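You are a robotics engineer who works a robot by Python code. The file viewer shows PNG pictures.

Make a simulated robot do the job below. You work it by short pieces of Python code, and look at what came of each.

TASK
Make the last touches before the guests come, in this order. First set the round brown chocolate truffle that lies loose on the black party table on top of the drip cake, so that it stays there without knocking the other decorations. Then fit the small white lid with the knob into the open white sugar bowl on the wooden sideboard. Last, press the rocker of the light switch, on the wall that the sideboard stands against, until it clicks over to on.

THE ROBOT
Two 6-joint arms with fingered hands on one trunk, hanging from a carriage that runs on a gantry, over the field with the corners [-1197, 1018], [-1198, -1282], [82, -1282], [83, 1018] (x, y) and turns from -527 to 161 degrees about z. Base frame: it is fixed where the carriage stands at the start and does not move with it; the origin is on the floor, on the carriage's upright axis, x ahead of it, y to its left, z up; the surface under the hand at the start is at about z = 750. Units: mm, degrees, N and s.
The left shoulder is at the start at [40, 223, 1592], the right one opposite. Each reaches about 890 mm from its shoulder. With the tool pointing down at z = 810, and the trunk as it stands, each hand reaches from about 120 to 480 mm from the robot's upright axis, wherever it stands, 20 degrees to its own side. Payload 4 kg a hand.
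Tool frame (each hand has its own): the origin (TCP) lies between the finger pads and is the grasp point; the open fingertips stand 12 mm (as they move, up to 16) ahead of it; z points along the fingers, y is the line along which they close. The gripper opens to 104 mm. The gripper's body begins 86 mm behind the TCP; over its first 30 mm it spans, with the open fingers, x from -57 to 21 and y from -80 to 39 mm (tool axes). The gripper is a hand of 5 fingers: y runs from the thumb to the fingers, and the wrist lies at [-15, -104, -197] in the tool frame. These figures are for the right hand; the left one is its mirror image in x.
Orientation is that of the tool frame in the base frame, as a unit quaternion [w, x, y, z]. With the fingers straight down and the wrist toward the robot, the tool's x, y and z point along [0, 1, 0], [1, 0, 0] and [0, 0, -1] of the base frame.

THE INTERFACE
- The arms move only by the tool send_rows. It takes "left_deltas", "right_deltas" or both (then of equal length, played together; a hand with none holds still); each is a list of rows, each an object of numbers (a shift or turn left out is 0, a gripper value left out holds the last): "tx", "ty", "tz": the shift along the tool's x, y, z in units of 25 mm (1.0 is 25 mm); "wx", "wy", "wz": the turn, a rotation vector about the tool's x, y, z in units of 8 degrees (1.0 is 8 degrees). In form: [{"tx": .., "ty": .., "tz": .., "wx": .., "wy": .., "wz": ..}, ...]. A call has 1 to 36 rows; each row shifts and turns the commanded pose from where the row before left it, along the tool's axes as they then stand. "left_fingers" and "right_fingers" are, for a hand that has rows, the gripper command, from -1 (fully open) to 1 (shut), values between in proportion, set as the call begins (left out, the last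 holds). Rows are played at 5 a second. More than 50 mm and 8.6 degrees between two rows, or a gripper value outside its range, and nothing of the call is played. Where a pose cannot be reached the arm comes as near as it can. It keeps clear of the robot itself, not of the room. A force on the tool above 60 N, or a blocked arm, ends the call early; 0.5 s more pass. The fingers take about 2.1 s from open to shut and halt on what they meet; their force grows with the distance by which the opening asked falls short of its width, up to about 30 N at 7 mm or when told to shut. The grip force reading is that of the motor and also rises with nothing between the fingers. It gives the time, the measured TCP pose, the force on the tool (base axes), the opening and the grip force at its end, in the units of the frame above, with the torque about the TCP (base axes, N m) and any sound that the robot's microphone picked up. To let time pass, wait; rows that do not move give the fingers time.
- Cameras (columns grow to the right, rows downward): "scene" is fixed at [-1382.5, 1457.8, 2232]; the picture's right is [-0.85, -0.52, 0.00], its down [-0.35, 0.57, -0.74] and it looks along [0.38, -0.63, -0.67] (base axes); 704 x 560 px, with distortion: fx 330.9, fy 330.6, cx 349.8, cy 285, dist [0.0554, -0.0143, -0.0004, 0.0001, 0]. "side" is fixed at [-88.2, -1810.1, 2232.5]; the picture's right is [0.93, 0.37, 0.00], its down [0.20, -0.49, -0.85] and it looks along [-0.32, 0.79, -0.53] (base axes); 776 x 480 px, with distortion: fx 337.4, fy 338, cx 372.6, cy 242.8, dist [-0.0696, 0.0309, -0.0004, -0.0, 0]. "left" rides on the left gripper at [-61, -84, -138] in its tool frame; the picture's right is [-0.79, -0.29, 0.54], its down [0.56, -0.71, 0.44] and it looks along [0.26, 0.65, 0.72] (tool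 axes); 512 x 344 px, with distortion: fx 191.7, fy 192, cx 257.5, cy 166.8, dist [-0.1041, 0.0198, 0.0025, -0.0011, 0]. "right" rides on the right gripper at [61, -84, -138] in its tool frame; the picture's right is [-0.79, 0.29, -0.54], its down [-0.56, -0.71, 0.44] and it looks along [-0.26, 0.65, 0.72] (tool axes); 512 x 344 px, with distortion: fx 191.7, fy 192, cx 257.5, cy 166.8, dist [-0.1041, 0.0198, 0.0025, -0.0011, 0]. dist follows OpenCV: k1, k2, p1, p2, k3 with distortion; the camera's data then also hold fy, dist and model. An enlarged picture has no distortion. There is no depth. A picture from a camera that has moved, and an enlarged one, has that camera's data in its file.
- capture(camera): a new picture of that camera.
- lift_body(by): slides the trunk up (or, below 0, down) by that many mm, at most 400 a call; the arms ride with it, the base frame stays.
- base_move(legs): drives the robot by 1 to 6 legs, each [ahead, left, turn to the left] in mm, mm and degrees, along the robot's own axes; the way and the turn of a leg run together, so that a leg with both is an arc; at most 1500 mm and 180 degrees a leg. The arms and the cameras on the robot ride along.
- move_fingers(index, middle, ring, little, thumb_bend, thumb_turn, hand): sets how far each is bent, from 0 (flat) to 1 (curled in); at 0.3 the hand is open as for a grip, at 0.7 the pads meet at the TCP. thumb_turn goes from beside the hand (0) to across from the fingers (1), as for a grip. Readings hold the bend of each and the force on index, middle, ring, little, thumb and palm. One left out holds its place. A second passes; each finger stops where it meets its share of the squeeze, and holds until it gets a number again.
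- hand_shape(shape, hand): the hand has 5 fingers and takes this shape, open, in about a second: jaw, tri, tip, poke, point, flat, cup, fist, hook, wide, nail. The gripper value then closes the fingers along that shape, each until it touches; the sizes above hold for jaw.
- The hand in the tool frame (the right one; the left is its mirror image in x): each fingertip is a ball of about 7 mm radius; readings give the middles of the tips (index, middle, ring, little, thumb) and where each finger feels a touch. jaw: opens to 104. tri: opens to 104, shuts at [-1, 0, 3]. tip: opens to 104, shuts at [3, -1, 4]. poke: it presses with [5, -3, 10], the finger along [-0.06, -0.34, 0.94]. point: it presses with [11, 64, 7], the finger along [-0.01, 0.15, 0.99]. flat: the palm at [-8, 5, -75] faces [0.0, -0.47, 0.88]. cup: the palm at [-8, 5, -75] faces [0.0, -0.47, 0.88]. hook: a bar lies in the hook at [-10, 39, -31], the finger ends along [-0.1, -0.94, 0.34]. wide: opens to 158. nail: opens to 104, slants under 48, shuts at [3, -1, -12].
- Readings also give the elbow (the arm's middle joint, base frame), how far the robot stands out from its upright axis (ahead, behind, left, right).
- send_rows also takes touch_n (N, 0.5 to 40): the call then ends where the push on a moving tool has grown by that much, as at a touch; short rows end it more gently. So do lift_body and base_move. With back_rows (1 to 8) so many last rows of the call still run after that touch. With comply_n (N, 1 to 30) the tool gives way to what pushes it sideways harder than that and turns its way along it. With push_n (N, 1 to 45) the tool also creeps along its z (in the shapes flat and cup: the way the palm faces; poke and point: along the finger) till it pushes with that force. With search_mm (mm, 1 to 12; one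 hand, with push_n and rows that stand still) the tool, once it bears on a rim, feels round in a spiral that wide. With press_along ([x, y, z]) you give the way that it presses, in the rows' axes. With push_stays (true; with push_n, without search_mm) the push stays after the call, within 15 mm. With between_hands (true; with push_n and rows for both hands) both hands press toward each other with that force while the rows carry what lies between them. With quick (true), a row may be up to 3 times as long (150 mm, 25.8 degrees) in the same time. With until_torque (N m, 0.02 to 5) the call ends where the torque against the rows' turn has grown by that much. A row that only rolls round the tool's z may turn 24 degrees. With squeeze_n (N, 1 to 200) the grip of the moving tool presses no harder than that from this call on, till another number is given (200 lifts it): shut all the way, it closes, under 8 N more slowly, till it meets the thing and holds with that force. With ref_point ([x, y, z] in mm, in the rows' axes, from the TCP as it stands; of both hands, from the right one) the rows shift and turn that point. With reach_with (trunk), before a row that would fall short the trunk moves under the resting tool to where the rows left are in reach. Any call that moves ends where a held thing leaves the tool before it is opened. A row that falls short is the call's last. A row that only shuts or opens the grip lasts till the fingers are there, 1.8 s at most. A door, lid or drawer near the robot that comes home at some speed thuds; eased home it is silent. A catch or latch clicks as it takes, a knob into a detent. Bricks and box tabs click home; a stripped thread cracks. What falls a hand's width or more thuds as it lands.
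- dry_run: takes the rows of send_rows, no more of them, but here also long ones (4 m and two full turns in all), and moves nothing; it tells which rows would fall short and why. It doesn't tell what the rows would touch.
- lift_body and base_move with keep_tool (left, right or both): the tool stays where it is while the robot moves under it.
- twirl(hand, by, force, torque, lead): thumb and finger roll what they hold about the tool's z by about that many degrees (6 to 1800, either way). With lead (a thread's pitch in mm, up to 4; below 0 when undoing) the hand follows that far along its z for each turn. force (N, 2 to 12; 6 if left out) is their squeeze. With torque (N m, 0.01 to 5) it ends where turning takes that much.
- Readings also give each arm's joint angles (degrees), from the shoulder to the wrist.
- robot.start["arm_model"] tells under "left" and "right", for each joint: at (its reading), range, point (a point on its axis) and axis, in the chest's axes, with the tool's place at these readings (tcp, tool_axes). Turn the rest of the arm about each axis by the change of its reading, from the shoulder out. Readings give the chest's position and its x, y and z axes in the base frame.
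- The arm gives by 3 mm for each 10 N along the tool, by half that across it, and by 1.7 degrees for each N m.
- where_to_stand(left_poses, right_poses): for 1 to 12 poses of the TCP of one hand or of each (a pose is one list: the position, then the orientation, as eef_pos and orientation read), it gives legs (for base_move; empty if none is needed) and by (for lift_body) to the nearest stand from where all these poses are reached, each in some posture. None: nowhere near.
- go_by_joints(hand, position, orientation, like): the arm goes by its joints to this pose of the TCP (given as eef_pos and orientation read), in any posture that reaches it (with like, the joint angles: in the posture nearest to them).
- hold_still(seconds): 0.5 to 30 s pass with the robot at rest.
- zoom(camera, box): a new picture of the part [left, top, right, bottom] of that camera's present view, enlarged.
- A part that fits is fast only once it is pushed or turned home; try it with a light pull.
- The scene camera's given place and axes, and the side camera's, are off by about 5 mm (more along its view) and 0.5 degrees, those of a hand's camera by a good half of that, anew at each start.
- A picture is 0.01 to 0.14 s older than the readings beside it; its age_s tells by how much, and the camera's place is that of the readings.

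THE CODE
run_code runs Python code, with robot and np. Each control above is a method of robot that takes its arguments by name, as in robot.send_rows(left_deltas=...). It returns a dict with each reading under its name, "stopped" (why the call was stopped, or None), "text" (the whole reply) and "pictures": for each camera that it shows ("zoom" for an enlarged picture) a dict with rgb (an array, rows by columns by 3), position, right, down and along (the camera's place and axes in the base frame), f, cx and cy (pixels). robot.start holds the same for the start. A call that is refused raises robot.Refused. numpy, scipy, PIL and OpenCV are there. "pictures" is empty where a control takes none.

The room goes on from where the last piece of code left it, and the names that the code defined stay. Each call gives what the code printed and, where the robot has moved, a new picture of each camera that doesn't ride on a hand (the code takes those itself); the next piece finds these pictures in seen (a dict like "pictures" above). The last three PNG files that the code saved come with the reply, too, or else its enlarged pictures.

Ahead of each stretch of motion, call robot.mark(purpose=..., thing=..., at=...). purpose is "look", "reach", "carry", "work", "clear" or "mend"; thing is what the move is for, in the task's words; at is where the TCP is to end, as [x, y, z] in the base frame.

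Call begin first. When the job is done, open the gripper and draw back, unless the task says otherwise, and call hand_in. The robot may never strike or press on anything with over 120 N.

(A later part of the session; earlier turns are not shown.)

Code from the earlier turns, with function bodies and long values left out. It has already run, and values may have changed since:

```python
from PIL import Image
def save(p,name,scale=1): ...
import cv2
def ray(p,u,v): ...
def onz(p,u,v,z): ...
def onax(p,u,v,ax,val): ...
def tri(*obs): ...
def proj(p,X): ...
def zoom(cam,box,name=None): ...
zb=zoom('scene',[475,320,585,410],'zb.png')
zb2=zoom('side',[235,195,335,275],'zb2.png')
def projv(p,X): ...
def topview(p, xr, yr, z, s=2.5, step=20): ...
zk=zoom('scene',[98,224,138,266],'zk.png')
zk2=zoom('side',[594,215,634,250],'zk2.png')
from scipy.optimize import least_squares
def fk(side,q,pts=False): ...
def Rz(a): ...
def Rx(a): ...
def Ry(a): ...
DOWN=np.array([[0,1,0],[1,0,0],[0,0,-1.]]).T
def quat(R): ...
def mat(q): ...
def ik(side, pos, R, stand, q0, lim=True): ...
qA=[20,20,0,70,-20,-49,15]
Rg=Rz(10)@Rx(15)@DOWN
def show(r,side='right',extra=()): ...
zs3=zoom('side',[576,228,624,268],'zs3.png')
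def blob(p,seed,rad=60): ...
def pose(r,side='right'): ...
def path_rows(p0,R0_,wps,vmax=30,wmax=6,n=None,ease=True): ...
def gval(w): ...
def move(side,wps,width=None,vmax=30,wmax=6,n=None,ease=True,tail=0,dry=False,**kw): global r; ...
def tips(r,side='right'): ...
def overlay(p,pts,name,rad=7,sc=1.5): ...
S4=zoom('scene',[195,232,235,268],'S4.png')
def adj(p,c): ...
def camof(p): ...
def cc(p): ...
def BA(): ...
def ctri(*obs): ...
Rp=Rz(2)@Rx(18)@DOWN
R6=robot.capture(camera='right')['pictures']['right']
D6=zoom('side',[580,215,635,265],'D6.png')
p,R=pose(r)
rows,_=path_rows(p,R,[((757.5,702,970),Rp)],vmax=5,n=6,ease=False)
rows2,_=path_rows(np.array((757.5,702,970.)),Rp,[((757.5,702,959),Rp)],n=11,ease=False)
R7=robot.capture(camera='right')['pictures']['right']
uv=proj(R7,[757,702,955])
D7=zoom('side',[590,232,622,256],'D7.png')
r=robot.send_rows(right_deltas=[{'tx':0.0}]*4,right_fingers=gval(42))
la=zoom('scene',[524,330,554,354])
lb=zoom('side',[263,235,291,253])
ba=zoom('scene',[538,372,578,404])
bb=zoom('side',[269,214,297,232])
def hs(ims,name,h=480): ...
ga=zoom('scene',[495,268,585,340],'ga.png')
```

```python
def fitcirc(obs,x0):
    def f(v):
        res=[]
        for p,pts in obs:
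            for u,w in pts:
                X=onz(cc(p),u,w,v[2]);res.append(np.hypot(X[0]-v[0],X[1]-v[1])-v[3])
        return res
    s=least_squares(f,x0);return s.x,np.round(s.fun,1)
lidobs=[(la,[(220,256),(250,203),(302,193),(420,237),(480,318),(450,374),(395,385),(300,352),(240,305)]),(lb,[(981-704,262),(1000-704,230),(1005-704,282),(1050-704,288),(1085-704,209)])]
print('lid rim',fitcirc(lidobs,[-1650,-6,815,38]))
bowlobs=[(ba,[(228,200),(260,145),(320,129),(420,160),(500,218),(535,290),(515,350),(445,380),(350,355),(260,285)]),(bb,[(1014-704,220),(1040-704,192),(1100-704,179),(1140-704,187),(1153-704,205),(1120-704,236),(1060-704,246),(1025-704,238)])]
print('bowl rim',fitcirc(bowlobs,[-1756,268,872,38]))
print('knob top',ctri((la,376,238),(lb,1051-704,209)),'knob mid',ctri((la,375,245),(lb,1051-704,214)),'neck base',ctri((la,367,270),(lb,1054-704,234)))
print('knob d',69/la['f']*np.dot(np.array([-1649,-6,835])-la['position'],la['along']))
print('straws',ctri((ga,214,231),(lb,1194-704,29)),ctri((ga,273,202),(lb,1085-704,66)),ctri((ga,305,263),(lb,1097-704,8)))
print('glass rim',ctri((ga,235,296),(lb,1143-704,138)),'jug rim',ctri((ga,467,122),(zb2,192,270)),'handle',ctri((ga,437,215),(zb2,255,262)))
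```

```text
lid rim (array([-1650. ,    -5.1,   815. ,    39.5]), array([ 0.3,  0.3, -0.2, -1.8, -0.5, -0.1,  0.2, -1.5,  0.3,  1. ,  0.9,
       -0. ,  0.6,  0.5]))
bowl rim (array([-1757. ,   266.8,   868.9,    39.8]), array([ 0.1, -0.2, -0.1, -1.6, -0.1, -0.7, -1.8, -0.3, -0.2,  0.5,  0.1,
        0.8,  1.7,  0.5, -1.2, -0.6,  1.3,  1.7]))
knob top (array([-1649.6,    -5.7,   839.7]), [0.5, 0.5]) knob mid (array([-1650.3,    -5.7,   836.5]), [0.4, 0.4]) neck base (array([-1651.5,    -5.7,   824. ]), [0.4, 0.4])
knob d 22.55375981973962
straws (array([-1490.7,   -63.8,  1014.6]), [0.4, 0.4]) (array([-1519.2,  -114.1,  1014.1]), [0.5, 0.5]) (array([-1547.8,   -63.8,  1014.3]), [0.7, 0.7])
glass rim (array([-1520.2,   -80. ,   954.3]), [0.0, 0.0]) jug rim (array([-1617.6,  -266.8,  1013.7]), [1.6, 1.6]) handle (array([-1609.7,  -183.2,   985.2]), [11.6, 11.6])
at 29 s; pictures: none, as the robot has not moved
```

```python
p,R=pose(r);ch=np.array(r['chest position']);ax=np.array(r['chest axes'][0])
print(r['stands out'],'TCP ahead',(p-ch)@ax,'fwd in tool',R.T@ax*100)
print(r['left_eef_pos'],r['trunk travel left (down, up)'])
# hand points from the pictures at the truffle grasp
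Pg4=np.array([495.3,286.2,771.8]);Rg4=mat([-0.101,0.637,0.759,0.084])
def tool_on_plane(pic,u,v,xt):
    o,d=ray(cc(pic),u,v);o=Rg4.T@(o-Pg4);d=Rg4.T@d;return o+d*(xt-o[0])/d[0]
for n,uv_,xt in [('index PIP',(260,242),20),('index DIP',(283,293),17),('index MCP',(262,155),20),('thumb MP',(393,238),10)]: print(n,tool_on_plane(S4,*uv_,xt))
def Rtool(yaw,pitch=0,roll=0): return Rz(yaw)@Ry(-pitch)@Rx(roll)@DOWN
print(Rtool(180,10)*100)
for st in [(-1190,0,-180,1423),(-1190,-50,-180,1423),(-1150,-50,-180,1450),(-1190,50,-165,1423),(-1190,0,-170,1450)]:
    print(st)
    for P,Rr in [((-1650,-5,838),Rtool(230,10)),((-1650,-5,930),Rtool(230,10)),((-1757,267,940),Rtool(180,10)),((-1757,267,895),Rtool(180,10))]:
        print('  ',P,*ik('right',P,Rr,st,qA))
```

```text
[714.0, 167.0, 555.0, 328.0] TCP ahead 652.6458799999999 fwd in tool [13.7 99.   3.7]
[315.0, 1249.3, 959.9] [-596.0, 204.0]
index PIP [ 20.   28.1 -35.8]
index DIP [ 17.   20.8 -10.8]
index MCP [ 20.   21.1 -80.4]
thumb MP [ 10.  -40.4 -49.8]
[[  -0.   -98.5  -17.4]
 [-100.     0.     0. ]
 [   0.    17.4  -98.5]]
(-1190, 0, -180, 1423)
   (-1650, -5, 838) [  1.7 -23.    0.   83.   17.  -56.6 -61.3] 0.3 [-1269.9    88.5  1107.3]
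   (-1650, -5, 930) [  2.3 -23.    0.   98.3  19.9 -73.7 -56.9] 24.4 [-1273.1    88.5  1107.8]
   (-1757, 267, 940) [  8.5  -0.6   0.   92.5  -0.6 -54.   -0. ] 0.0 [-1310.9   219.5  1087.2]
   (-1757, 267, 895) [  8.3  -0.5   0.   84.3  -0.6 -45.7   0.1] 0.0 [-1309.9   219.9  1086.9]
(-1190, -50, -180, 1423)
   (-1650, -5, 838) [  1.1 -16.5   0.   86.8  23.2 -59.9 -60.9] 0.0 [-1266.5    75.   1093.8]
   (-1650, -5, 930) [  0.3 -21.9   0.  103.3  15.9 -75.  -55.9] 0.0 [-1261.9    44.5  1104. ]
   (-1757, 267, 940) [  8.5   7.3   0.   91.9   7.1 -53.4   0.3] 0.0 [-1310.4   216.8  1089.9]
   (-1757, 267, 895) [  8.6   6.5   0.   83.7   7.2 -45.4  -1. ] 0.0 [-1310.9   212.1  1089.4]
(-1150, -50, -180, 1450)
   (-1650, -5, 838) [  9.4 -13.8   0.   72.4  27.1 -53.4 -62.3] 0.0 [-1274.6    91.1  1125.2]
   (-1650, -5, 930) [  6.7 -18.    0.   91.5  19.2 -68.6 -55.1] 0.0 [-1258.5    66.7  1128.5]
   (-1757, 267, 940) [ 15.6   6.1   0.   77.9   7.1 -46.6  -1.8] 0.0 [-1311.2   209.4  1128.6]
   (-1757, 267, 895) [ 16.7   5.5   0.   68.2   7.7 -38.1  -3.3] 0.0 [-1317.6   205.8  1130.7]
(-1190, 50, -165, 1423)
   (-1650, -5, 838) [ -3.5 -18.5   0.   90.1  14.6 -50.3 -48.1] 0.0 [-1268.1   146.9  1095.4]
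   (-1650, -5, 930) [ -3.9 -23.    0.  106.3   9.7 -66.4 -45.6] 5.2 [-1260.    122.8  1104.9]
   (-1757, 267, 940) [ -4.2   9.9   0.  103.   -5.6 -54.   21.2] 0.0 [-1306.9   310.4  1082.6]
   (-1757, 267, 895) [ -4.2   8.6   0.   94.7  -7.5 -45.7  22.2] 0.0 [-1304.9   303.3  1081.4]
(-1190, 0, -170, 1450)
   (-1650, -5, 838) [ -2.  -14.3   0.   85.4  22.4 -50.  -54.5] 0.0 [-1271.5   125.7  1115.7]
   (-1650, -5, 930) [ -4.  -19.3   0.  103.2  14.7 -65.4 -49.6] 0.0 [-1255.9    99.1  1124. ]
   (-1757, 267, 940) [ -1.1  11.3   0.   95.3   0.5 -48.1  14.9] 0.0 [-1303.3   275.   1112.1]
   (-1757, 267, 895) [ -0.3   9.9   0.   86.3  -0.8 -39.9  14.6] 0.0 [-1306.3   266.   1110.8]
at 29 s; pictures: none, as the robot has not moved
```

```python
def toolpt(pic,u,v,xt,p,R):
    o,d=ray(cc(pic),u,v);o=R.T@(o-p);d=R.T@d;return o+d*(xt-o[0])/d[0]
D9=zoom('side',[600,226,628,252]);
p,R=pose(r)
im=cv2.resize(D9['rgb'],None,fx=1.6,fy=1.6,interpolation=cv2.INTER_CUBIC)
im=(255*(im/255.)**0.6).astype(np.uint8).copy()
for xt,col in [(12,(255,0,0)),(-10,(0,255,0)),(-50,(0,128,255))]:
    for y in (30,40,50,60):
        for z in (0,-20,-40,-60,-80,-100):
            u=proj(cc(D9),p+R@np.array([xt,y,z]))*1.6
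            cv2.circle(im,(int(u[0]),int(u[1])),2 if y!=50 else 4,col,-1)
Image.fromarray(im).save('prof.png')
```

```text
at 29 s; pictures: prof.png
```

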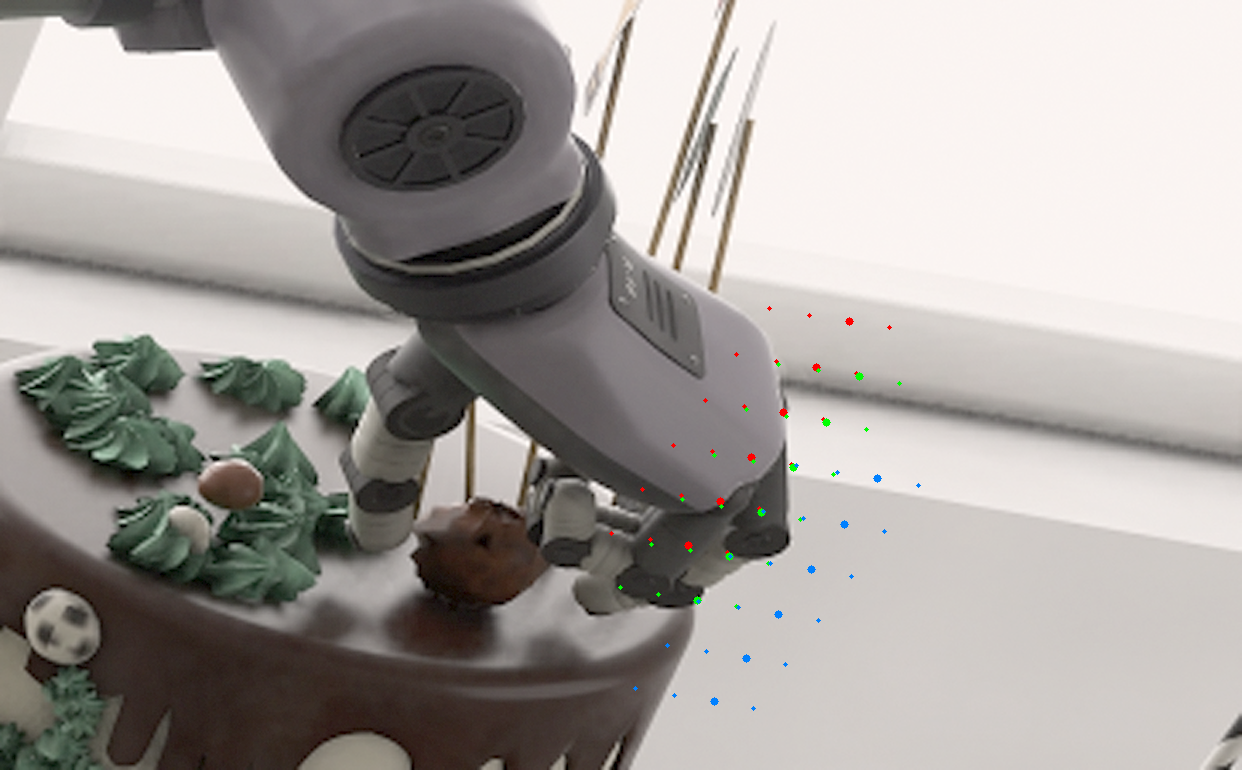

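```python
qL=r['left_joint angles']
def Rlid(yaw,tilt): return Ry(tilt)@Rz(yaw)@DOWN   # tilt>0: top of the hand leans to +x (off the wall)
print(Rlid(250,10)*100)
for st in [(-1190,560,-180,1423),(-1190,480,-180,1423),(-1190,480,-170,1423),(-1190,560,-165,1423),(-1190,640,-150,1423),(-1190,560,-165,1360)]:
    print(st)
    for P,Rr in [((-1600,60,1080),Rlid(245,8)),((-1650,-5,838),Rlid(250,8)),((-1650,-5,930),Rlid(250,8)),((-1757,267,940),Rlid(250,8)),((-1757,267,895),Rlid(250,8))]:
        print('  ',P,*ik('left',P,Rr,st,[10,10,0,80,30,-60,-60]))
print('park')
for P in [(316,-390,-463),(300,-330,-340),(350,-330,-340),(380,-300,-340)]:
    print(P,*ik('right',P,DOWN,(0,0,0,0),qA))
```

```text
[[ 92.5 -33.7 -17.4]
 [-34.2 -94.    0. ]
 [-16.3   5.9 -98.5]]
(-1190, 560, -180, 1423)
   (-1600, 60, 1080) [-10.3  44.6   0.  123.1   5.1 -93.5  84.5] 0.0 [-1216.2    95.2  1176.6]
   (-1650, -5, 838) [  5.8  23.1   0.   63.8 -15.7 -50.8  82.2] 0.0 [-1292.1   201.7  1111.3]
   (-1650, -5, 930) [  1.4  29.6   0.   84.7  -7.  -67.5  78.5] 0.0 [-1267.5   167.1  1124.6]
   (-1757, 267, 940) [ 19.1  -9.    0.   72.3 -45.5 -74.6  79.9] 0.0 [-1369.9   390.8  1111.8]
   (-1757, 267, 895) [ 19.1  -8.1   0.   63.8 -46.6 -68.4  86.1] 0.0 [-1370.3   385.3  1111. ]
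(-1190, 480, -180, 1423)
   (-1600, 60, 1080) [  -1.3   17.2    0.   125.3  -17.8 -101.3   64.2] 0.0 [-1252.9   155.   1093.7]
   (-1650, -5, 838) [  2.9  14.9   0.   72.2 -24.3 -57.5  84.4] 0.0 [-1276.9   168.5  1092.4]
   (-1650, -5, 930) [  0.7  18.9   0.   91.6 -17.4 -73.7  77.7] 0.0 [-1264.4   145.4  1097.9]
   (-1757, 267, 940) [ 19.7 -18.1   0.   68.1 -55.4 -74.7  85. ] 0.0 [-1368.7   364.   1125.2]
   (-1757, 267, 895) [ 20.  -16.4   0.   59.4 -55.9 -69.4  91.9] 0.0 [-1371.3   354.3  1123.2]
(-1190, 480, -170, 1423)
   (-1600, 60, 1080) [  9.6  -1.9   0.  115.9 -30.1 -93.6  46.6] 0.0 [-1278.3   249.6  1088.9]
   (-1650, -5, 838) [ 13.1   5.2   0.   62.3 -32.3 -52.6  77.3] 0.0 [-1290.7   204.2  1096. ]
   (-1650, -5, 930) [ 11.6   6.    0.   82.3 -26.3 -68.8  66.8] 0.0 [-1281.3   200.8  1093.8]
   (-1757, 267, 940) [ 26.9 -23.    0.   53.6 -56.8 -68.5  84.9] 22.1 [-1381.9   356.2  1154.3]
   (-1757, 267, 895) [ 26.3 -23.    0.   45.1 -62.8 -63.6  94.6] 4.0 [-1378.8   356.8  1152.3]
(-1190, 560, -165, 1423)
   (-1600, 60, 1080) [ 15.1   7.    0.  107.9 -18.9 -90.7  46.8] 0.0 [-1274.1   262.9  1101.1]
   (-1650, -5, 838) [ 24.1   8.2   0.   45.5 -29.2 -43.3  73. ] 0.0 [-1319.3   243.8  1124.5]
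   (-1650, -5, 930) [ 20.5   9.5   0.   69.4 -20.9 -61.7  61.8] 0.0 [-1298.6   241.1  1115.8]
   (-1757, 267, 940) [ 27.9 -21.7   0.   53.3 -56.8 -65.   81.1] 0.0 [-1374.1   411.3  1154.4]
   (-1757, 267, 895) [ 29.3 -19.7   0.   42.7 -58.9 -59.3  89.4] 0.0 [-1379.7   398.3  1155.3]
(-1190, 640, -150, 1423)
   (-1600, 60, 1080) [ 31.2  -2.8   0.   84.4 -20.1 -78.3  35.5] 0.0 [-1297.9   339.4  1144.5]
   (-1650, -5, 838) [ 48.4   2.6   0.    2.  -57.4 -19.1  91.1] 36.6 [-1345.5   274.7  1217.6]
   (-1650, -5, 930) [ 47.8   0.8   0.   23.9 -30.1 -39.5  60.1] 0.0 [-1348.8   284.9  1214.1]
   (-1757, 267, 940) [ 48.5 -23.    0.   14.8 -59.3 -50.1  90.3] 11.5 [-1403.1   414.7  1235.6]
   (-1757, 267, 895) [ 50.4 -21.7   0.    2.  -68.6 -43.1 104.4] 7.0 [-1407.    404.4  1242.8]
(-1190, 560, -165, 1360)
   (-1600, 60, 1080) [  21.6    7.7    0.   112.3  -18.5 -100.9   42.7] 0.0 [-1307.5   250.   1054.1]
   (-1650, -5, 838) [ 20.9   9.    0.   63.3 -22.7 -56.4  64.5] 0.0 [-1301.4   243.3  1053.3]
   (-1650, -5, 930) [ 21.5  10.6   0.   80.  -18.1 -72.4  57.2] 0.0 [-1301.3   233.6  1056.3]
   (-1757, 267, 940) [ 29.3 -23.    0.   63.3 -53.  -72.8  71.3] 8.9 [-1381.1   417.1  1098.7]
   (-1757, 267, 895) [ 27.8 -22.4   0.   56.8 -56.3 -67.2  78.3] 0.0 [-1373.9   415.8  1092.6]
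park
(316, -390, -463) [-40.7  46.3   0.  127.   12.3 -46.2  37. ] 0.0 [ -92.2 -471.7 -200. ]
(300, -330, -340) [-57.2  80.8   0.  144.   -7.9 -54.   85.3] 27.4 [   9.9 -562.6  -55.4]
(350, -330, -340) [-22.   40.7   0.  144.   20.6 -79.5  32.4] 9.8 [ -29.7 -447.2 -253.4]
(380, -300, -340) [ -8.4  14.9   0.  141.9  10.4 -95.4  11.7] 0.0 [  21.5 -311.1 -333.5]
at 29 s; pictures: none, as the robot has not moved
```

```python
def move2(wl,wr,n=None,vmax=30,wmax=6,dry=False,**kw):
    global r
    pl,Rl=pose(r,'left');pr,Rr=pose(r,'right')
    if n is None: n=max(len(path_rows(pl,Rl,wl,vmax,wmax)[0]),len(path_rows(pr,Rr,wr,vmax,wmax)[0]))
    a=dict(left_deltas=path_rows(pl,Rl,wl,vmax,wmax,n)[0],right_deltas=path_rows(pr,Rr,wr,vmax,wmax,n)[0])
    if dry: print(n,robot.dry_run(**a)['text']);return
    r=robot.send_rows(**a,**kw);return r
def stand(r):
    a=r['chest axes'][0];c=r['chest position'];return (c[0],c[1],float(np.degrees(np.arctan2(a[1],a[0]))),c[2])
def xfer(P,R,sa,sb):
    B=Rz(sb[2]-sa[2]);return B@(np.array(P,float)-[sa[0],sa[1],sa[3]])+[sb[0],sb[1],sb[3]],B@R
ST=(-1188,600,-180,1423.8);now=stand(r)
RL=Rlid(250,8)
PLn,RLn=xfer((-1635,20,1070),RL,ST,now)
PRn,RRn=xfer((316,-390,-463),DOWN,(0,0,0,0),now)
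print(PLn,PRn,ik('left',PLn,RLn,now,qL))
p,R=pose(r)
wr=[(p-R[:,2]*35,R),(p+[-8,-35,58],R),((660,570,1025),Rg),(PRn,RRn)]
move2([(PLn,RLn)],wr,vmax=26,dry=True)
def legs_to(a,b,n):
    out=[];d=(np.array(b[:2])-a[:2])/n;th=(b[2]-a[2])/n
    for i in range(n):
        t=np.radians(th);v=Rz(a[2]+th*i+th/2)[:2,:2].T@d*((t/2)/np.sin(t/2) if abs(t)>1e-6 else 1)
        out.append([round(float(v[0]),1),round(float(v[1]),1),round(float(th),2)])
    return out
def sim_legs(a,legs,pts,k=4):
    x=np.array(a[:2],float);h=a[2]
    for l in legs:
        for j in range(k):
            for _ in range(25):
                x+=Rz(h+l[2]/k/50)[:2,:2]@np.array(l[:2])/k/25;h+=l[2]/k/25
            print(x,round(h),[np.round(x+Rz(h)[:2,:2]@np.array(q)) for q in pts])
lg=legs_to(now,ST,3);print(lg);sim_legs(now,lg,[(470,650),(390,-390)])
```

```text
[ 410.3 1458.6 1070. ] [454.4 480.8 960.8] (array([ -3. ,  49. ,   0. , 106.6,  11.1, -85.5,  83.9]), 0.0, array([  45.5, 1293.6, 1196.8]))
19 every row is in reach
left fingertips at the last pose, as now bent (base frame): [[431.0, 1514.0, 1072.0], [411.0, 1518.0, 1069.0], [390.0, 1522.0, 1070.0], [363.0, 1522.0, 1084.0], [401.0, 1400.0, 1066.0]]
right fingertips at the last pose, as now bent (base frame): [[480.0, 497.0, 955.0], [483.0, 479.0, 955.0], [451.0, 457.0, 1014.0], [452.0, 441.0, 1021.0], [425.0, 480.0, 956.0]]
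[[-385.5, -229.9, -63.42], [33.1, -447.7, -63.42], [415.2, -170.6, -63.42]]
[-19.7 747. ] -6 [array([ 511., 1348.]), array([330., 321.])]
[-126.5  713.8] -21 [array([ 549., 1147.]), array([ 94., 208.])]
[-238.4  711. ] -37 [array([529., 943.]), array([-164.,  164.])]
[-346.7  738.8] -53 [array([455., 753.]), array([-425.,  193.])]
[-440.4  677.6] -69 [array([335., 472.]), array([-665.,  174.])]
[-547.2  644.3] -85 [array([142., 234.]), array([-901.,  221.])]
[-659.   641.5] -101 [array([-108.,   59.]), array([-1115.,   331.])]
[-767.4  669.4] -117 [array([-396.,  -42.]), array([-1291.,   495.])]
[-861.   608.2] -132 [array([-698., -177.]), array([-1412.,   583.])]
[-967.8  574.9] -148 [array([-1026.,  -225.]), array([-1505.,   702.])]
[-1079.6   572.1] -164 [array([-1354.,  -182.]), array([-1561.,   841.])]
[-1188.    599.9] -180 [array([-1658.,   -50.]), array([-1578.,   990.])]
at 29 s; pictures: scene, side
```

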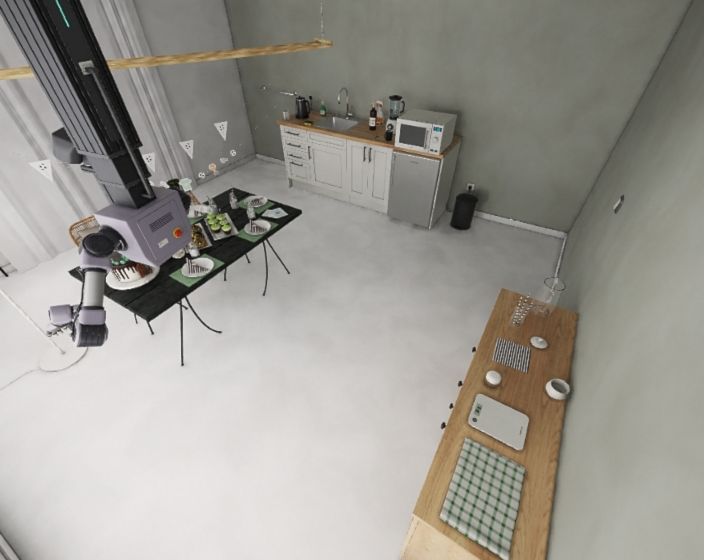

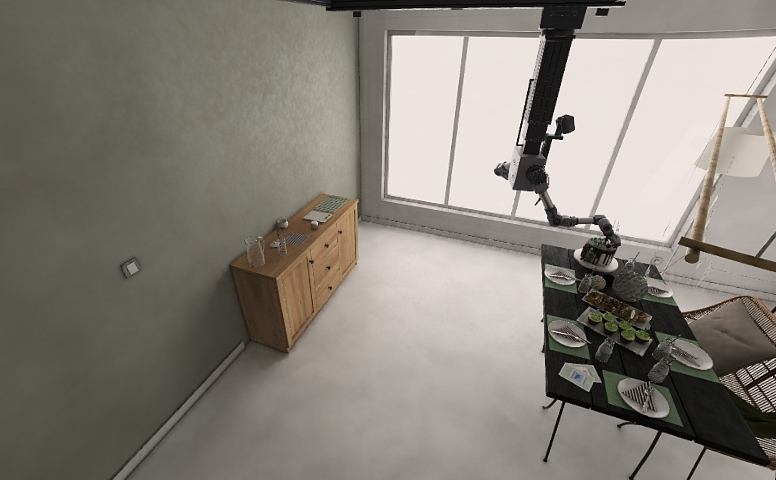

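```python
robot.mark(purpose='clear',thing='chocolate truffle',at=[float(x) for x in PRn.round()])
move2([(PLn,RLn)],wr,vmax=26)
show(r);show(r,'left')
D10=zoom('side',[576,222,630,268],'D10.png')
R10=robot.capture(camera='right')['pictures']['right'];uv=proj(R10,[730,730,960])
R10c=zoom('right',[max(0,uv[0]-80),max(0,uv[1]-70),uv[0]+80,uv[1]+70],'R10c.png')
```

```text
stopped: None clock 33.3
  eef_pos [454.3, 483.9, 959.9]
  orientation [0.0, 0.642, 0.767, 0.001]
  ft_force [-0.3, 0.0, -0.1]
  ft_torque [-0.01, -0.01, -0.03]
  width 42.8
  gripper_force 0.0
  finger forces [0.0, 0.1, 0.0, 0.0, 0.0, 0.0]
  joint angles [-40.2, 44.9, 0.0, 127.2, 12.1, -46.9, 36.0]
  base [76.5, 809.2, 10.4] chest [73.8, 808.2, 1423.8] [0.984, 0.1784, -0.0001]
stopped: None clock 33.3
  eef_pos [408.8, 1457.5, 1072.2]
  orientation [0.065, 0.086, 0.994, 0.019]
  ft_force [0.6, 0.1, -0.3]
  ft_torque [0.0, 0.0, -0.02]
  width 103.8
  gripper_force 0.0
  finger forces [0.0, 0.1, 0.0, 0.0, 0.0, 0.0]
  joint angles [-3.0, 49.2, 0.0, 107.2, 11.3, -86.2, 83.9]
  base [76.5, 809.2, 10.4] chest [73.8, 808.2, 1423.8] [0.984, 0.1784, -0.0001]
at 33 s; pictures: scene, side, D10.png, R10c.png
```

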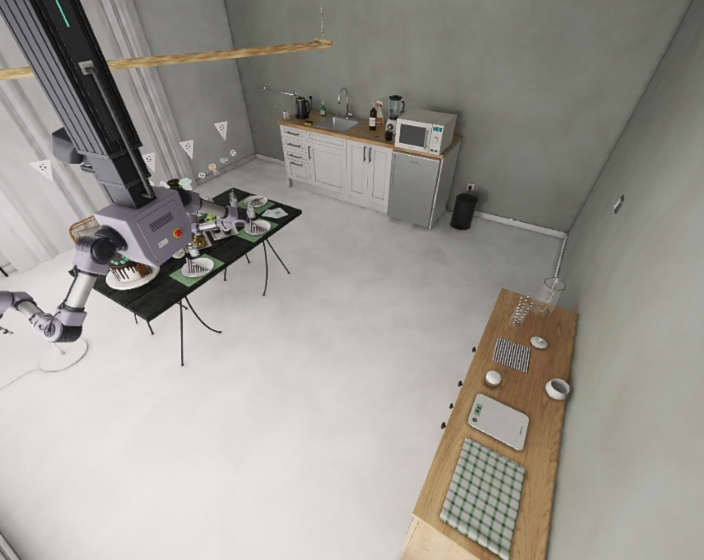

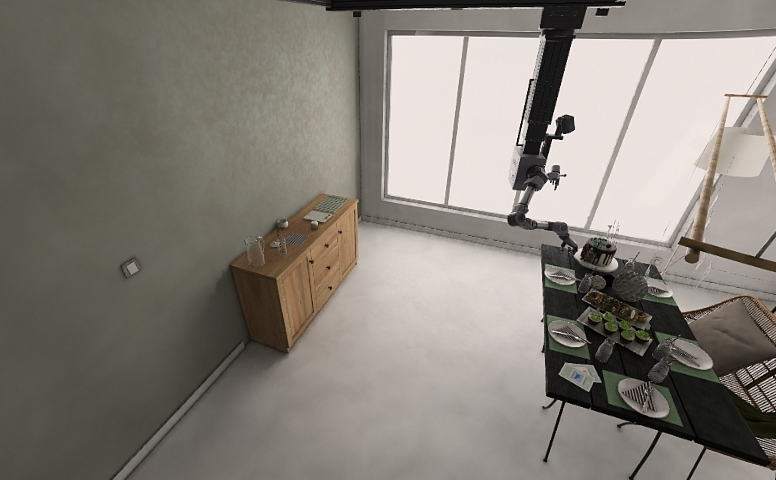

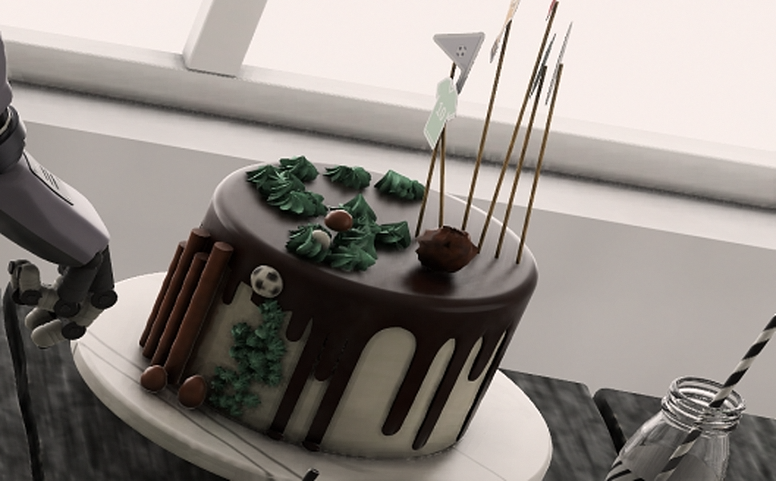

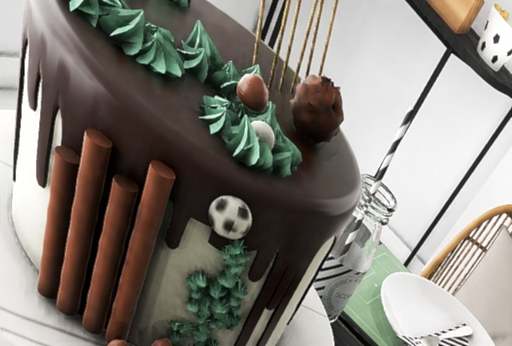

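```python
zk3=zoom('side',[594,215,634,250])
hs([zk2,zk3],'cmp.png',481)
zs5=zoom('side',[576,228,624,268])
hs([zs3,zs5],'cmp2.png',481)
R10d=zoom('right',[60,0,260,130],'R10d.png')
```

```text
at 33 s; pictures: cmp.png, cmp2.png, R10d.png
```

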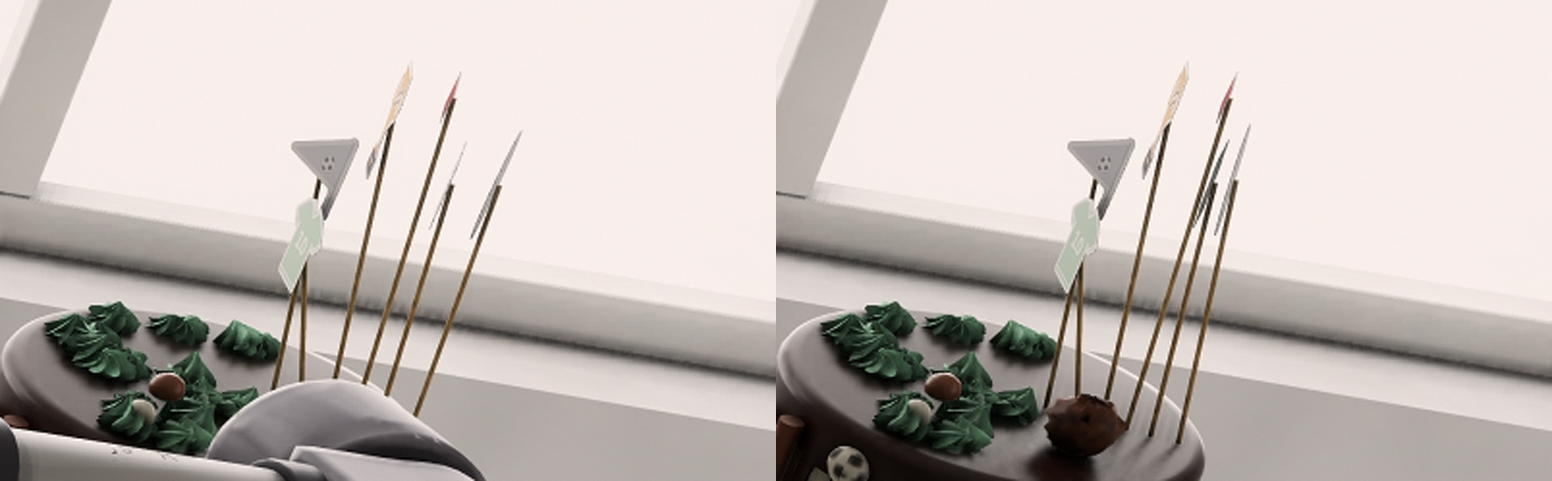

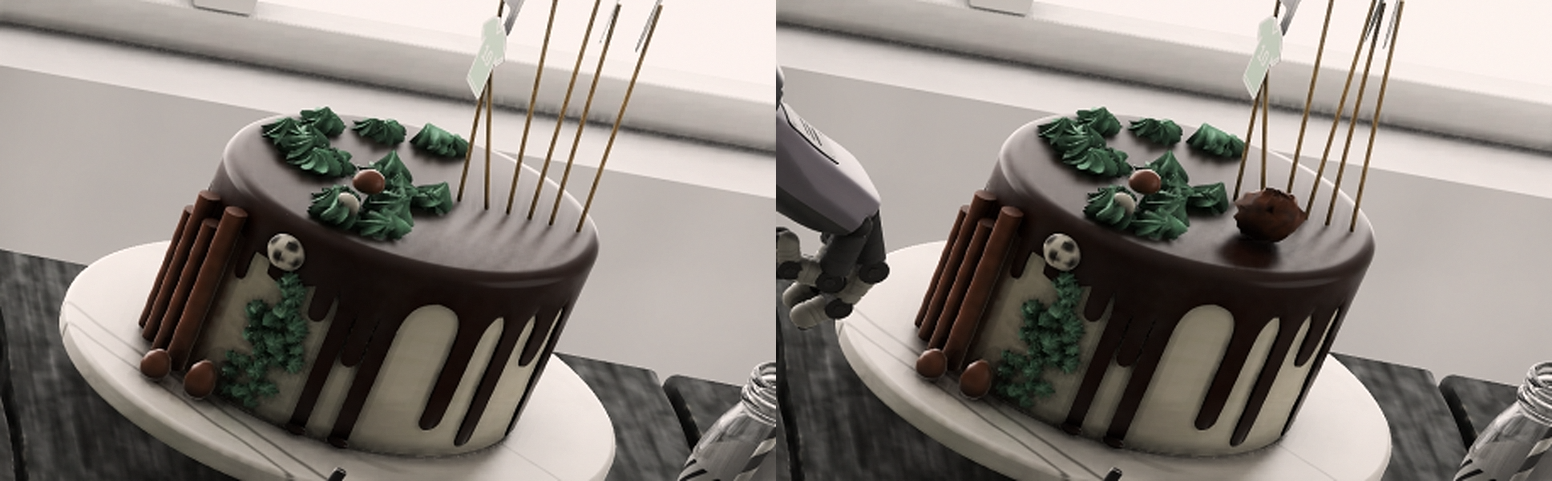

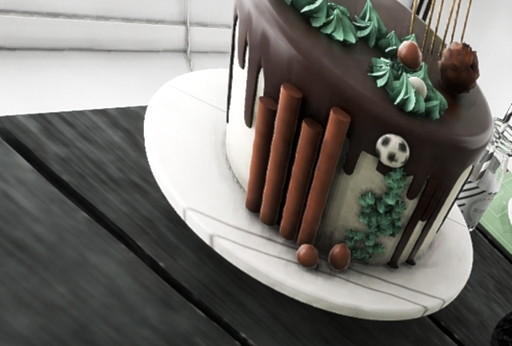

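```python
def rewarp(src,ref):
    h,w=ref['rgb'].shape[:2];u,v=np.meshgrid(np.arange(w),np.arange(h))
    x=(u-ref['cx'])/ref['f']*src['f']+src['cx'];y=(v-ref['cy'])/ref['f']*src['f']+src['cy']
    return cv2.remap(src['rgb'],x.astype(np.float32),y.astype(np.float32),cv2.INTER_CUBIC)
ims=[rewarp(s,zk2)[30:460,330:620].copy() for s in (zk2,D6,D7,D9,zk3)]
for im in ims:
    for u,v in [(500,186),(451,185),(454,99)]: cv2.circle(im,(u-330,v-30),3,(255,0,0),1)
Image.fromarray(np.hstack(ims)).save('cmp.png')
S11=zoom('scene',[90,215,150,275],'S11.png')
L11=robot.capture(camera='left')['pictures']['left'];L11['cam']='left';save(L11,'L11.png',2)
print(proj(L11,[800,750,1080]))
```

```text
[-27.3  68.7]
at 33 s; pictures: cmp.png, S11.png, L11.png
```

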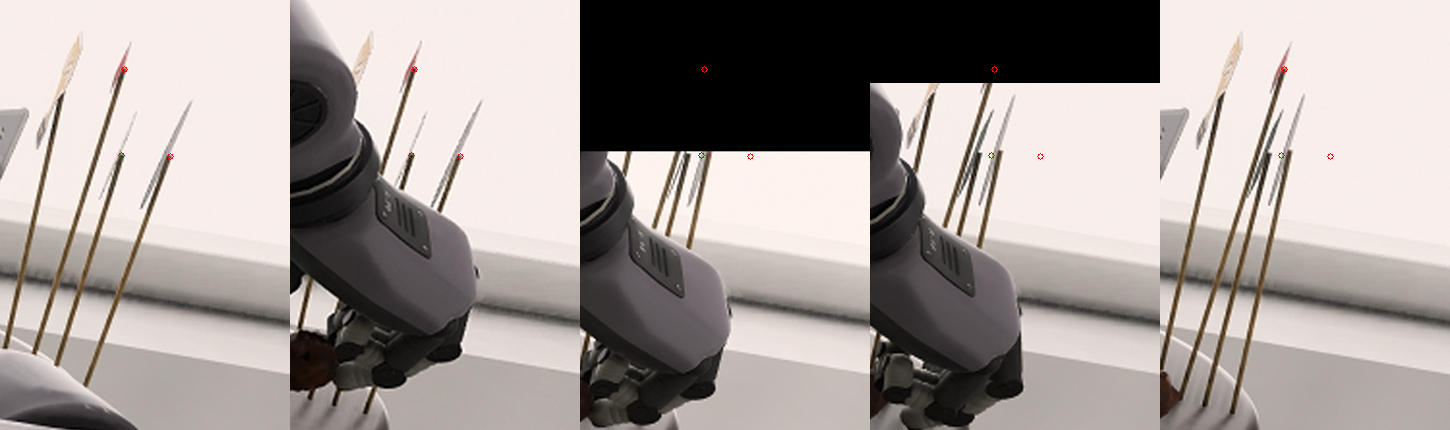

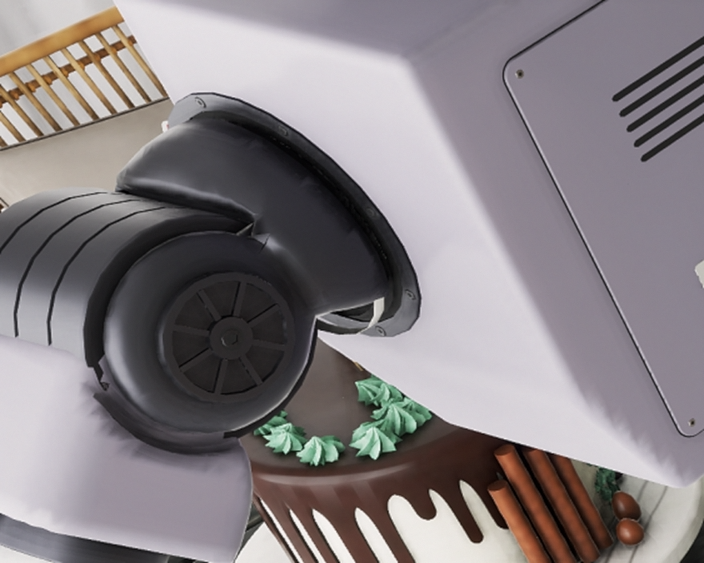

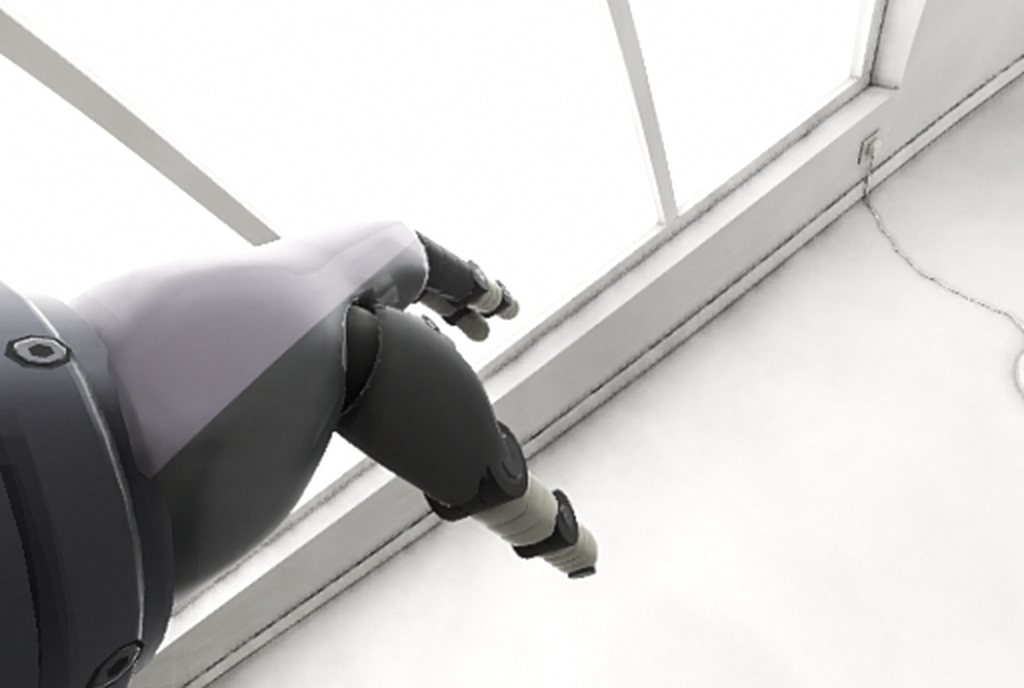

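```python
a=cv2.resize(R6['rgb'][0:260,60:340],None,fx=2.7,fy=2.7,interpolation=cv2.INTER_CUBIC);b=cv2.resize(R7['rgb'][0:260,60:340],None,fx=2.7,fy=2.7,interpolation=cv2.INTER_CUBIC)
Image.fromarray(np.hstack([a,b])).save('cmp.png')
```

```text
at 33 s; pictures: cmp.png
```

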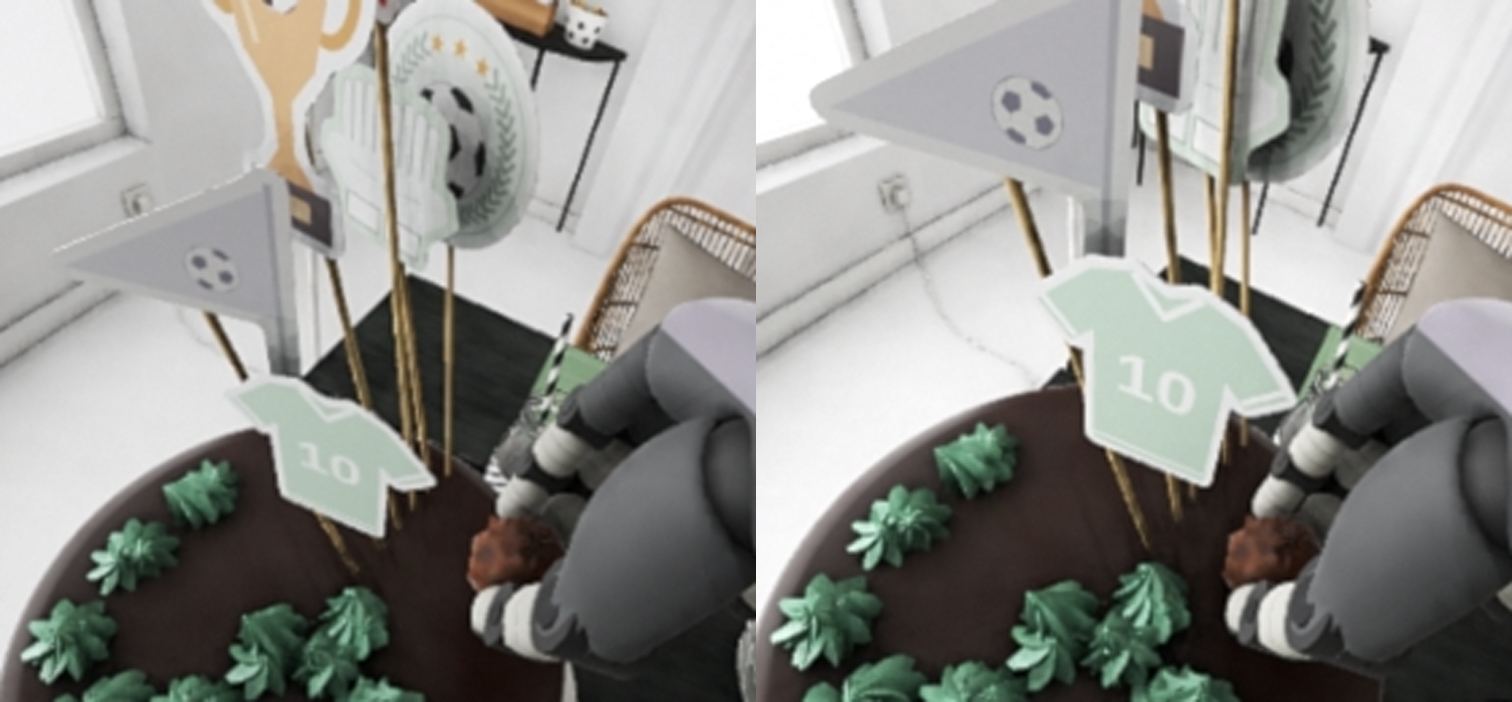

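```python
Xb,e1=ctri((R6,60+451/2.7,247/2.7),(zk2,479,238));Xa,e2=ctri((R7,60+(1244-756)/2.7,183/2.7),(zk3,447,236))
print(Xb,e1,Xa,e2)
P7=np.array([756.4,703.2,964.4]);R7m=mat([-0.113,0.685,0.711,0.11])
eb=onax(cc(R6),60+537/2.7,140/2.7,0,Xb[0]-1);print('edge before',eb)
base=np.array([810.2,734.2,942.5])
for X in [base,(base+Xb)/2,base*.25+Xb*.75,Xb,eb,onax(cc(R6),60+510/2.7,228/2.7,0,Xb[0]-1)]: print(X,'in tool',R7m.T@(X-P7))
for n,uv_,xt in [('idx PIP',(60+(1315-756)/2.7,405/2.7),14),('idx MCP',(60+(1400-756)/2.7,340/2.7),20)]: print(n,toolpt(R7,*uv_,xt,P7,R7m))
```

```text
[ 805.1  749.  1059.2] [1.3, 1.3] [ 792.3  751.7 1055.5] [1.9, 1.9]
edge before [ 804.1  732.2 1097.1]
[810.2 734.2 942.5] in tool [20.7 54.9 29.9]
[ 807.6  741.6 1000.9] in tool [ 46.   52.7 -23.2]
[ 806.4  745.3 1030. ] in tool [ 58.7  51.6 -49.8]
[ 805.1  749.  1059.2] in tool [ 71.3  50.5 -76.3]
[ 804.1  732.2 1097.1] in tool [  67.1   48.9 -117.5]
[ 804.1  732.7 1072. ] in tool [ 59.8  48.9 -93.5]
idx PIP [ 14.   40.5 -21.6]
idx MCP [ 20.   19.4 -74.4]
at 33 s; pictures: none, as the robot has not moved
```

```python
robot.mark(purpose='reach',thing='small white lid',at=[-1650,-5,838])
lg=legs_to(stand(r),(-1186,600,-180,0),3)
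r=robot.base_move(legs=lg)
show(r,'left');print(r['stands out'],r['right_eef_pos'])
def cap(side,name=None):
    p=robot.capture(camera=side)['pictures'][side];p['cam']=side
    if name: save(p,name,2)
    return p
def zat(cam,ref,X,w,h=None,name=None):
    uv=proj(cc(ref),X);h=h or w*ref['rgb'].shape[0]/ref['rgb'].shape[1];H,Wd=ref['rgb'].shape[:2]
    z=zoom(cam,[max(0,uv[0]-w/2),max(0,uv[1]-h/2),min(Wd,uv[0]+w/2),min(H,uv[1]+h/2)],name);z['cam']=cam;return z
L1=cap('left','L1.png')
zk4=zoom('scene',[98,224,138,266]);hs([zk,zk4],'cmp.png',563)
```

```text
stopped: None clock 42.2
  eef_pos [-1487.6, -85.7, 1070.8]
  orientation [0.019, 0.996, -0.061, -0.066]
  ft_force [0.5, 0.4, -0.3]
  ft_torque [-0.01, -0.01, -0.04]
  width 103.8
  gripper_force 0.1
  finger forces [0.0, 0.1, 0.0, 0.0, 0.0, 0.0]
  joint angles [-3.0, 49.2, 0.0, 107.2, 11.2, -86.1, 83.9]
  base [-1181.0, 578.8, -166.8] chest [-1184.3, 578.1, 1423.7] [-0.974, -0.2264, 0.0001]
[487.0, 168.0, 657.0, 546.0] [-1578.4, 884.4, 959.1]
at 42 s; pictures: scene, side, L1.png, cmp.png
```

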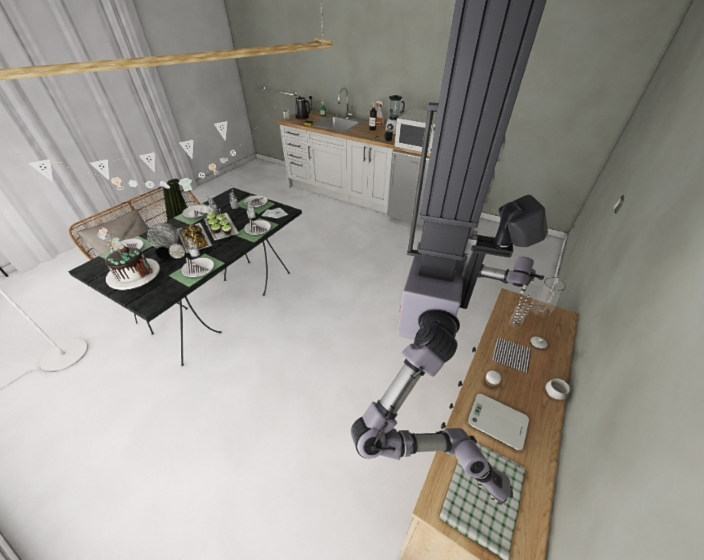

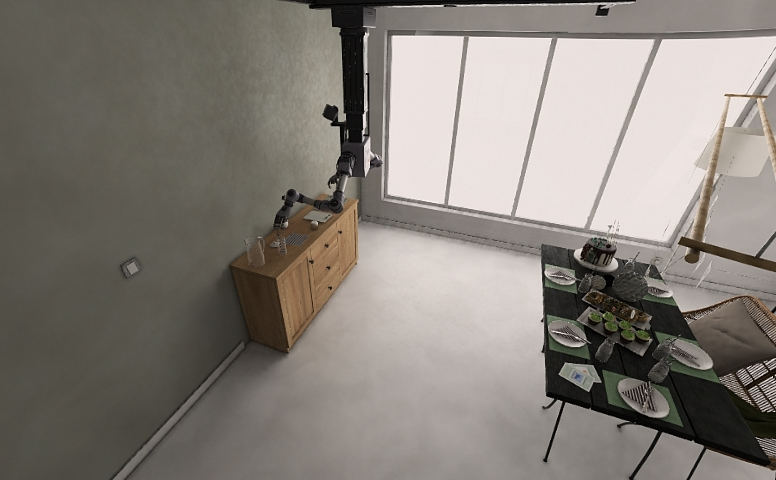

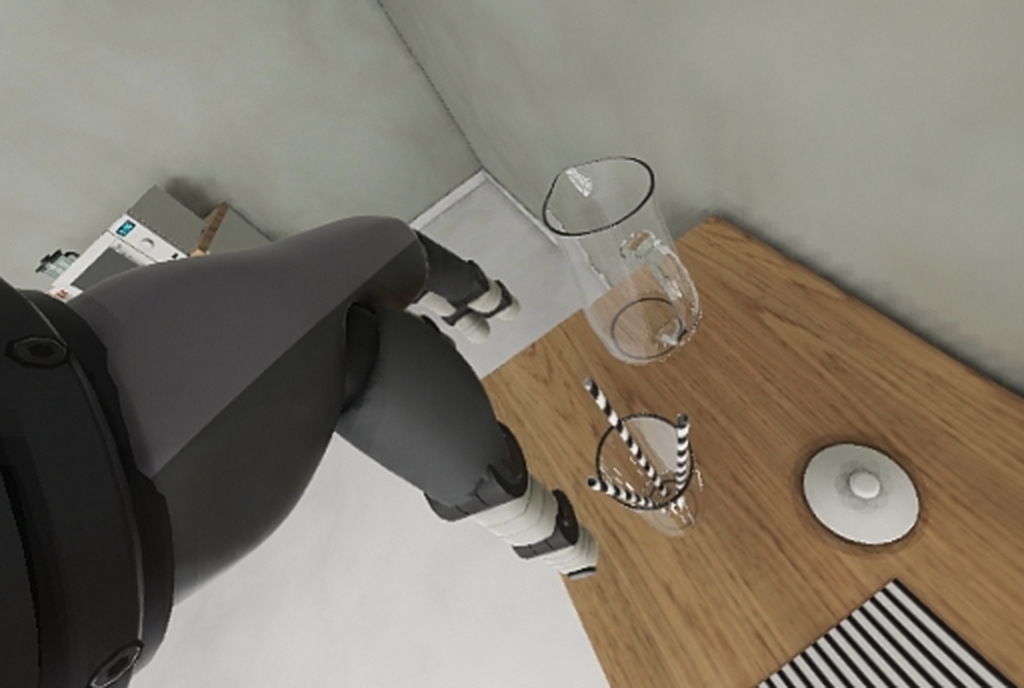

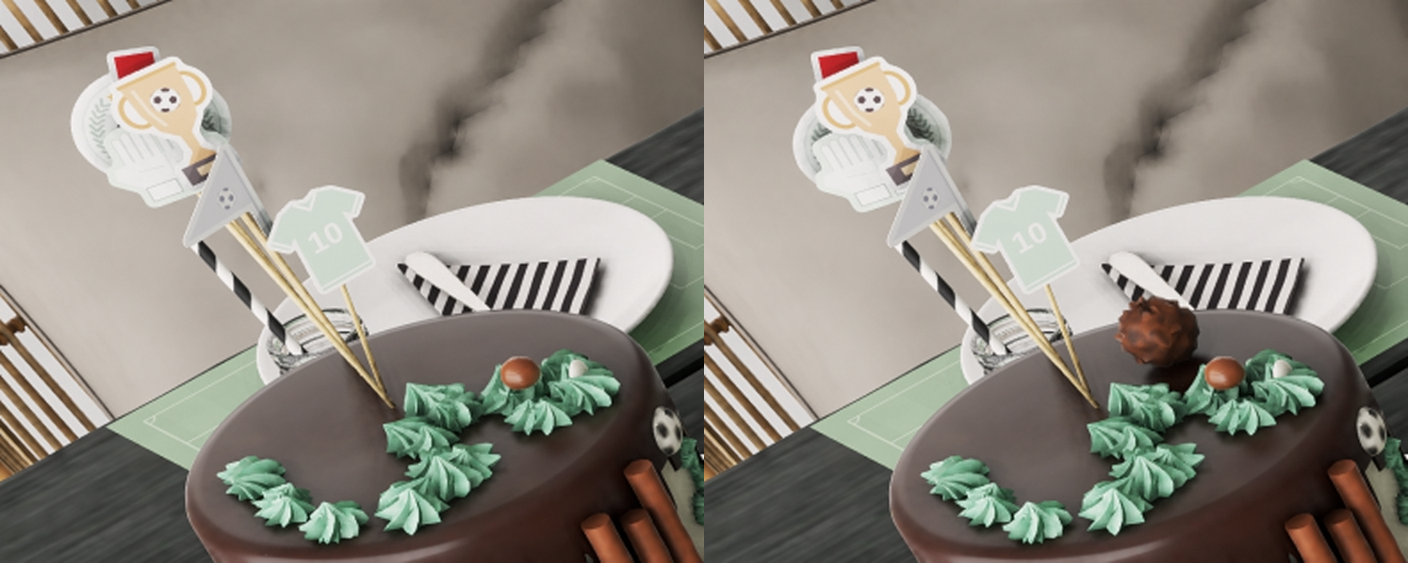

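```python
print(r['text'][:400])
L1l=zat('left',L1,[-1650,-5.5,825],100)
lg=legs_to(stand(r),(-1188,600,-180.5,0),1);print(lg)
r=robot.base_move(legs=lg)
r=robot.hand_shape(shape='tri',hand='left')
show(r,'left',['fingertips'])
L2=cap('left','L2.png');L2l=zat('left',L2,[-1650,-5.5,825],100)
hs([L1l,L2l],'lid.png',346)
```

```text
clock: 42.2
left_eef_pos: [-1487.6, -85.7, 1070.8]
left_orientation: [0.019, 0.996, -0.061, -0.066]
left_ft_force: [0.5, 0.4, -0.3]
left_ft_torque: [-0.01, -0.01, -0.04]
left_width: 103.8
left_gripper_force: 0.1
left_shape: jaw
left_bend: [0.3, 0.3, 0.3, 0.3, 0.3, 0.98]
left_finger forces: [0.0, 0.1, 0.0, 0.0, 0.0, 0.0]
left_fingertips: [[-10.7, 57.8, 3.1], [9.4, 58.9, 4.1], [31.2, 59.1, -0.2], [5
[[1.3, -22.2, -13.59]]
stopped: None clock 44.4
  eef_pos [-1492.3, -64.1, 1072.1]
  orientation [0.02, 0.996, -0.061, -0.065]
  ft_force [0.0, 0.3, -0.7]
  ft_torque [0.0, -0.04, 0.0]
  width 103.9
  gripper_force 0.0
  finger forces [0.0, 0.0, 0.1, 0.1, 0.0, 0.0]
  joint angles [-3.0, 49.2, 0.0, 107.2, 11.2, -86.2, 83.9]
  fingertips [[-10.7, 57.8, 3.1], [9.4, 58.9, 4.1], [25.6, -7.3, -52.1], [41.1, -11.6, -56.6], [-0.3, -59.0, 2.7]]
  base [-1192.5, 600.2, -166.7] chest [-1190.3, 598.7, 1423.2] [-0.974, -0.2264, 0.0]
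at 44 s; pictures: scene, side, L2.png, lid.png
```

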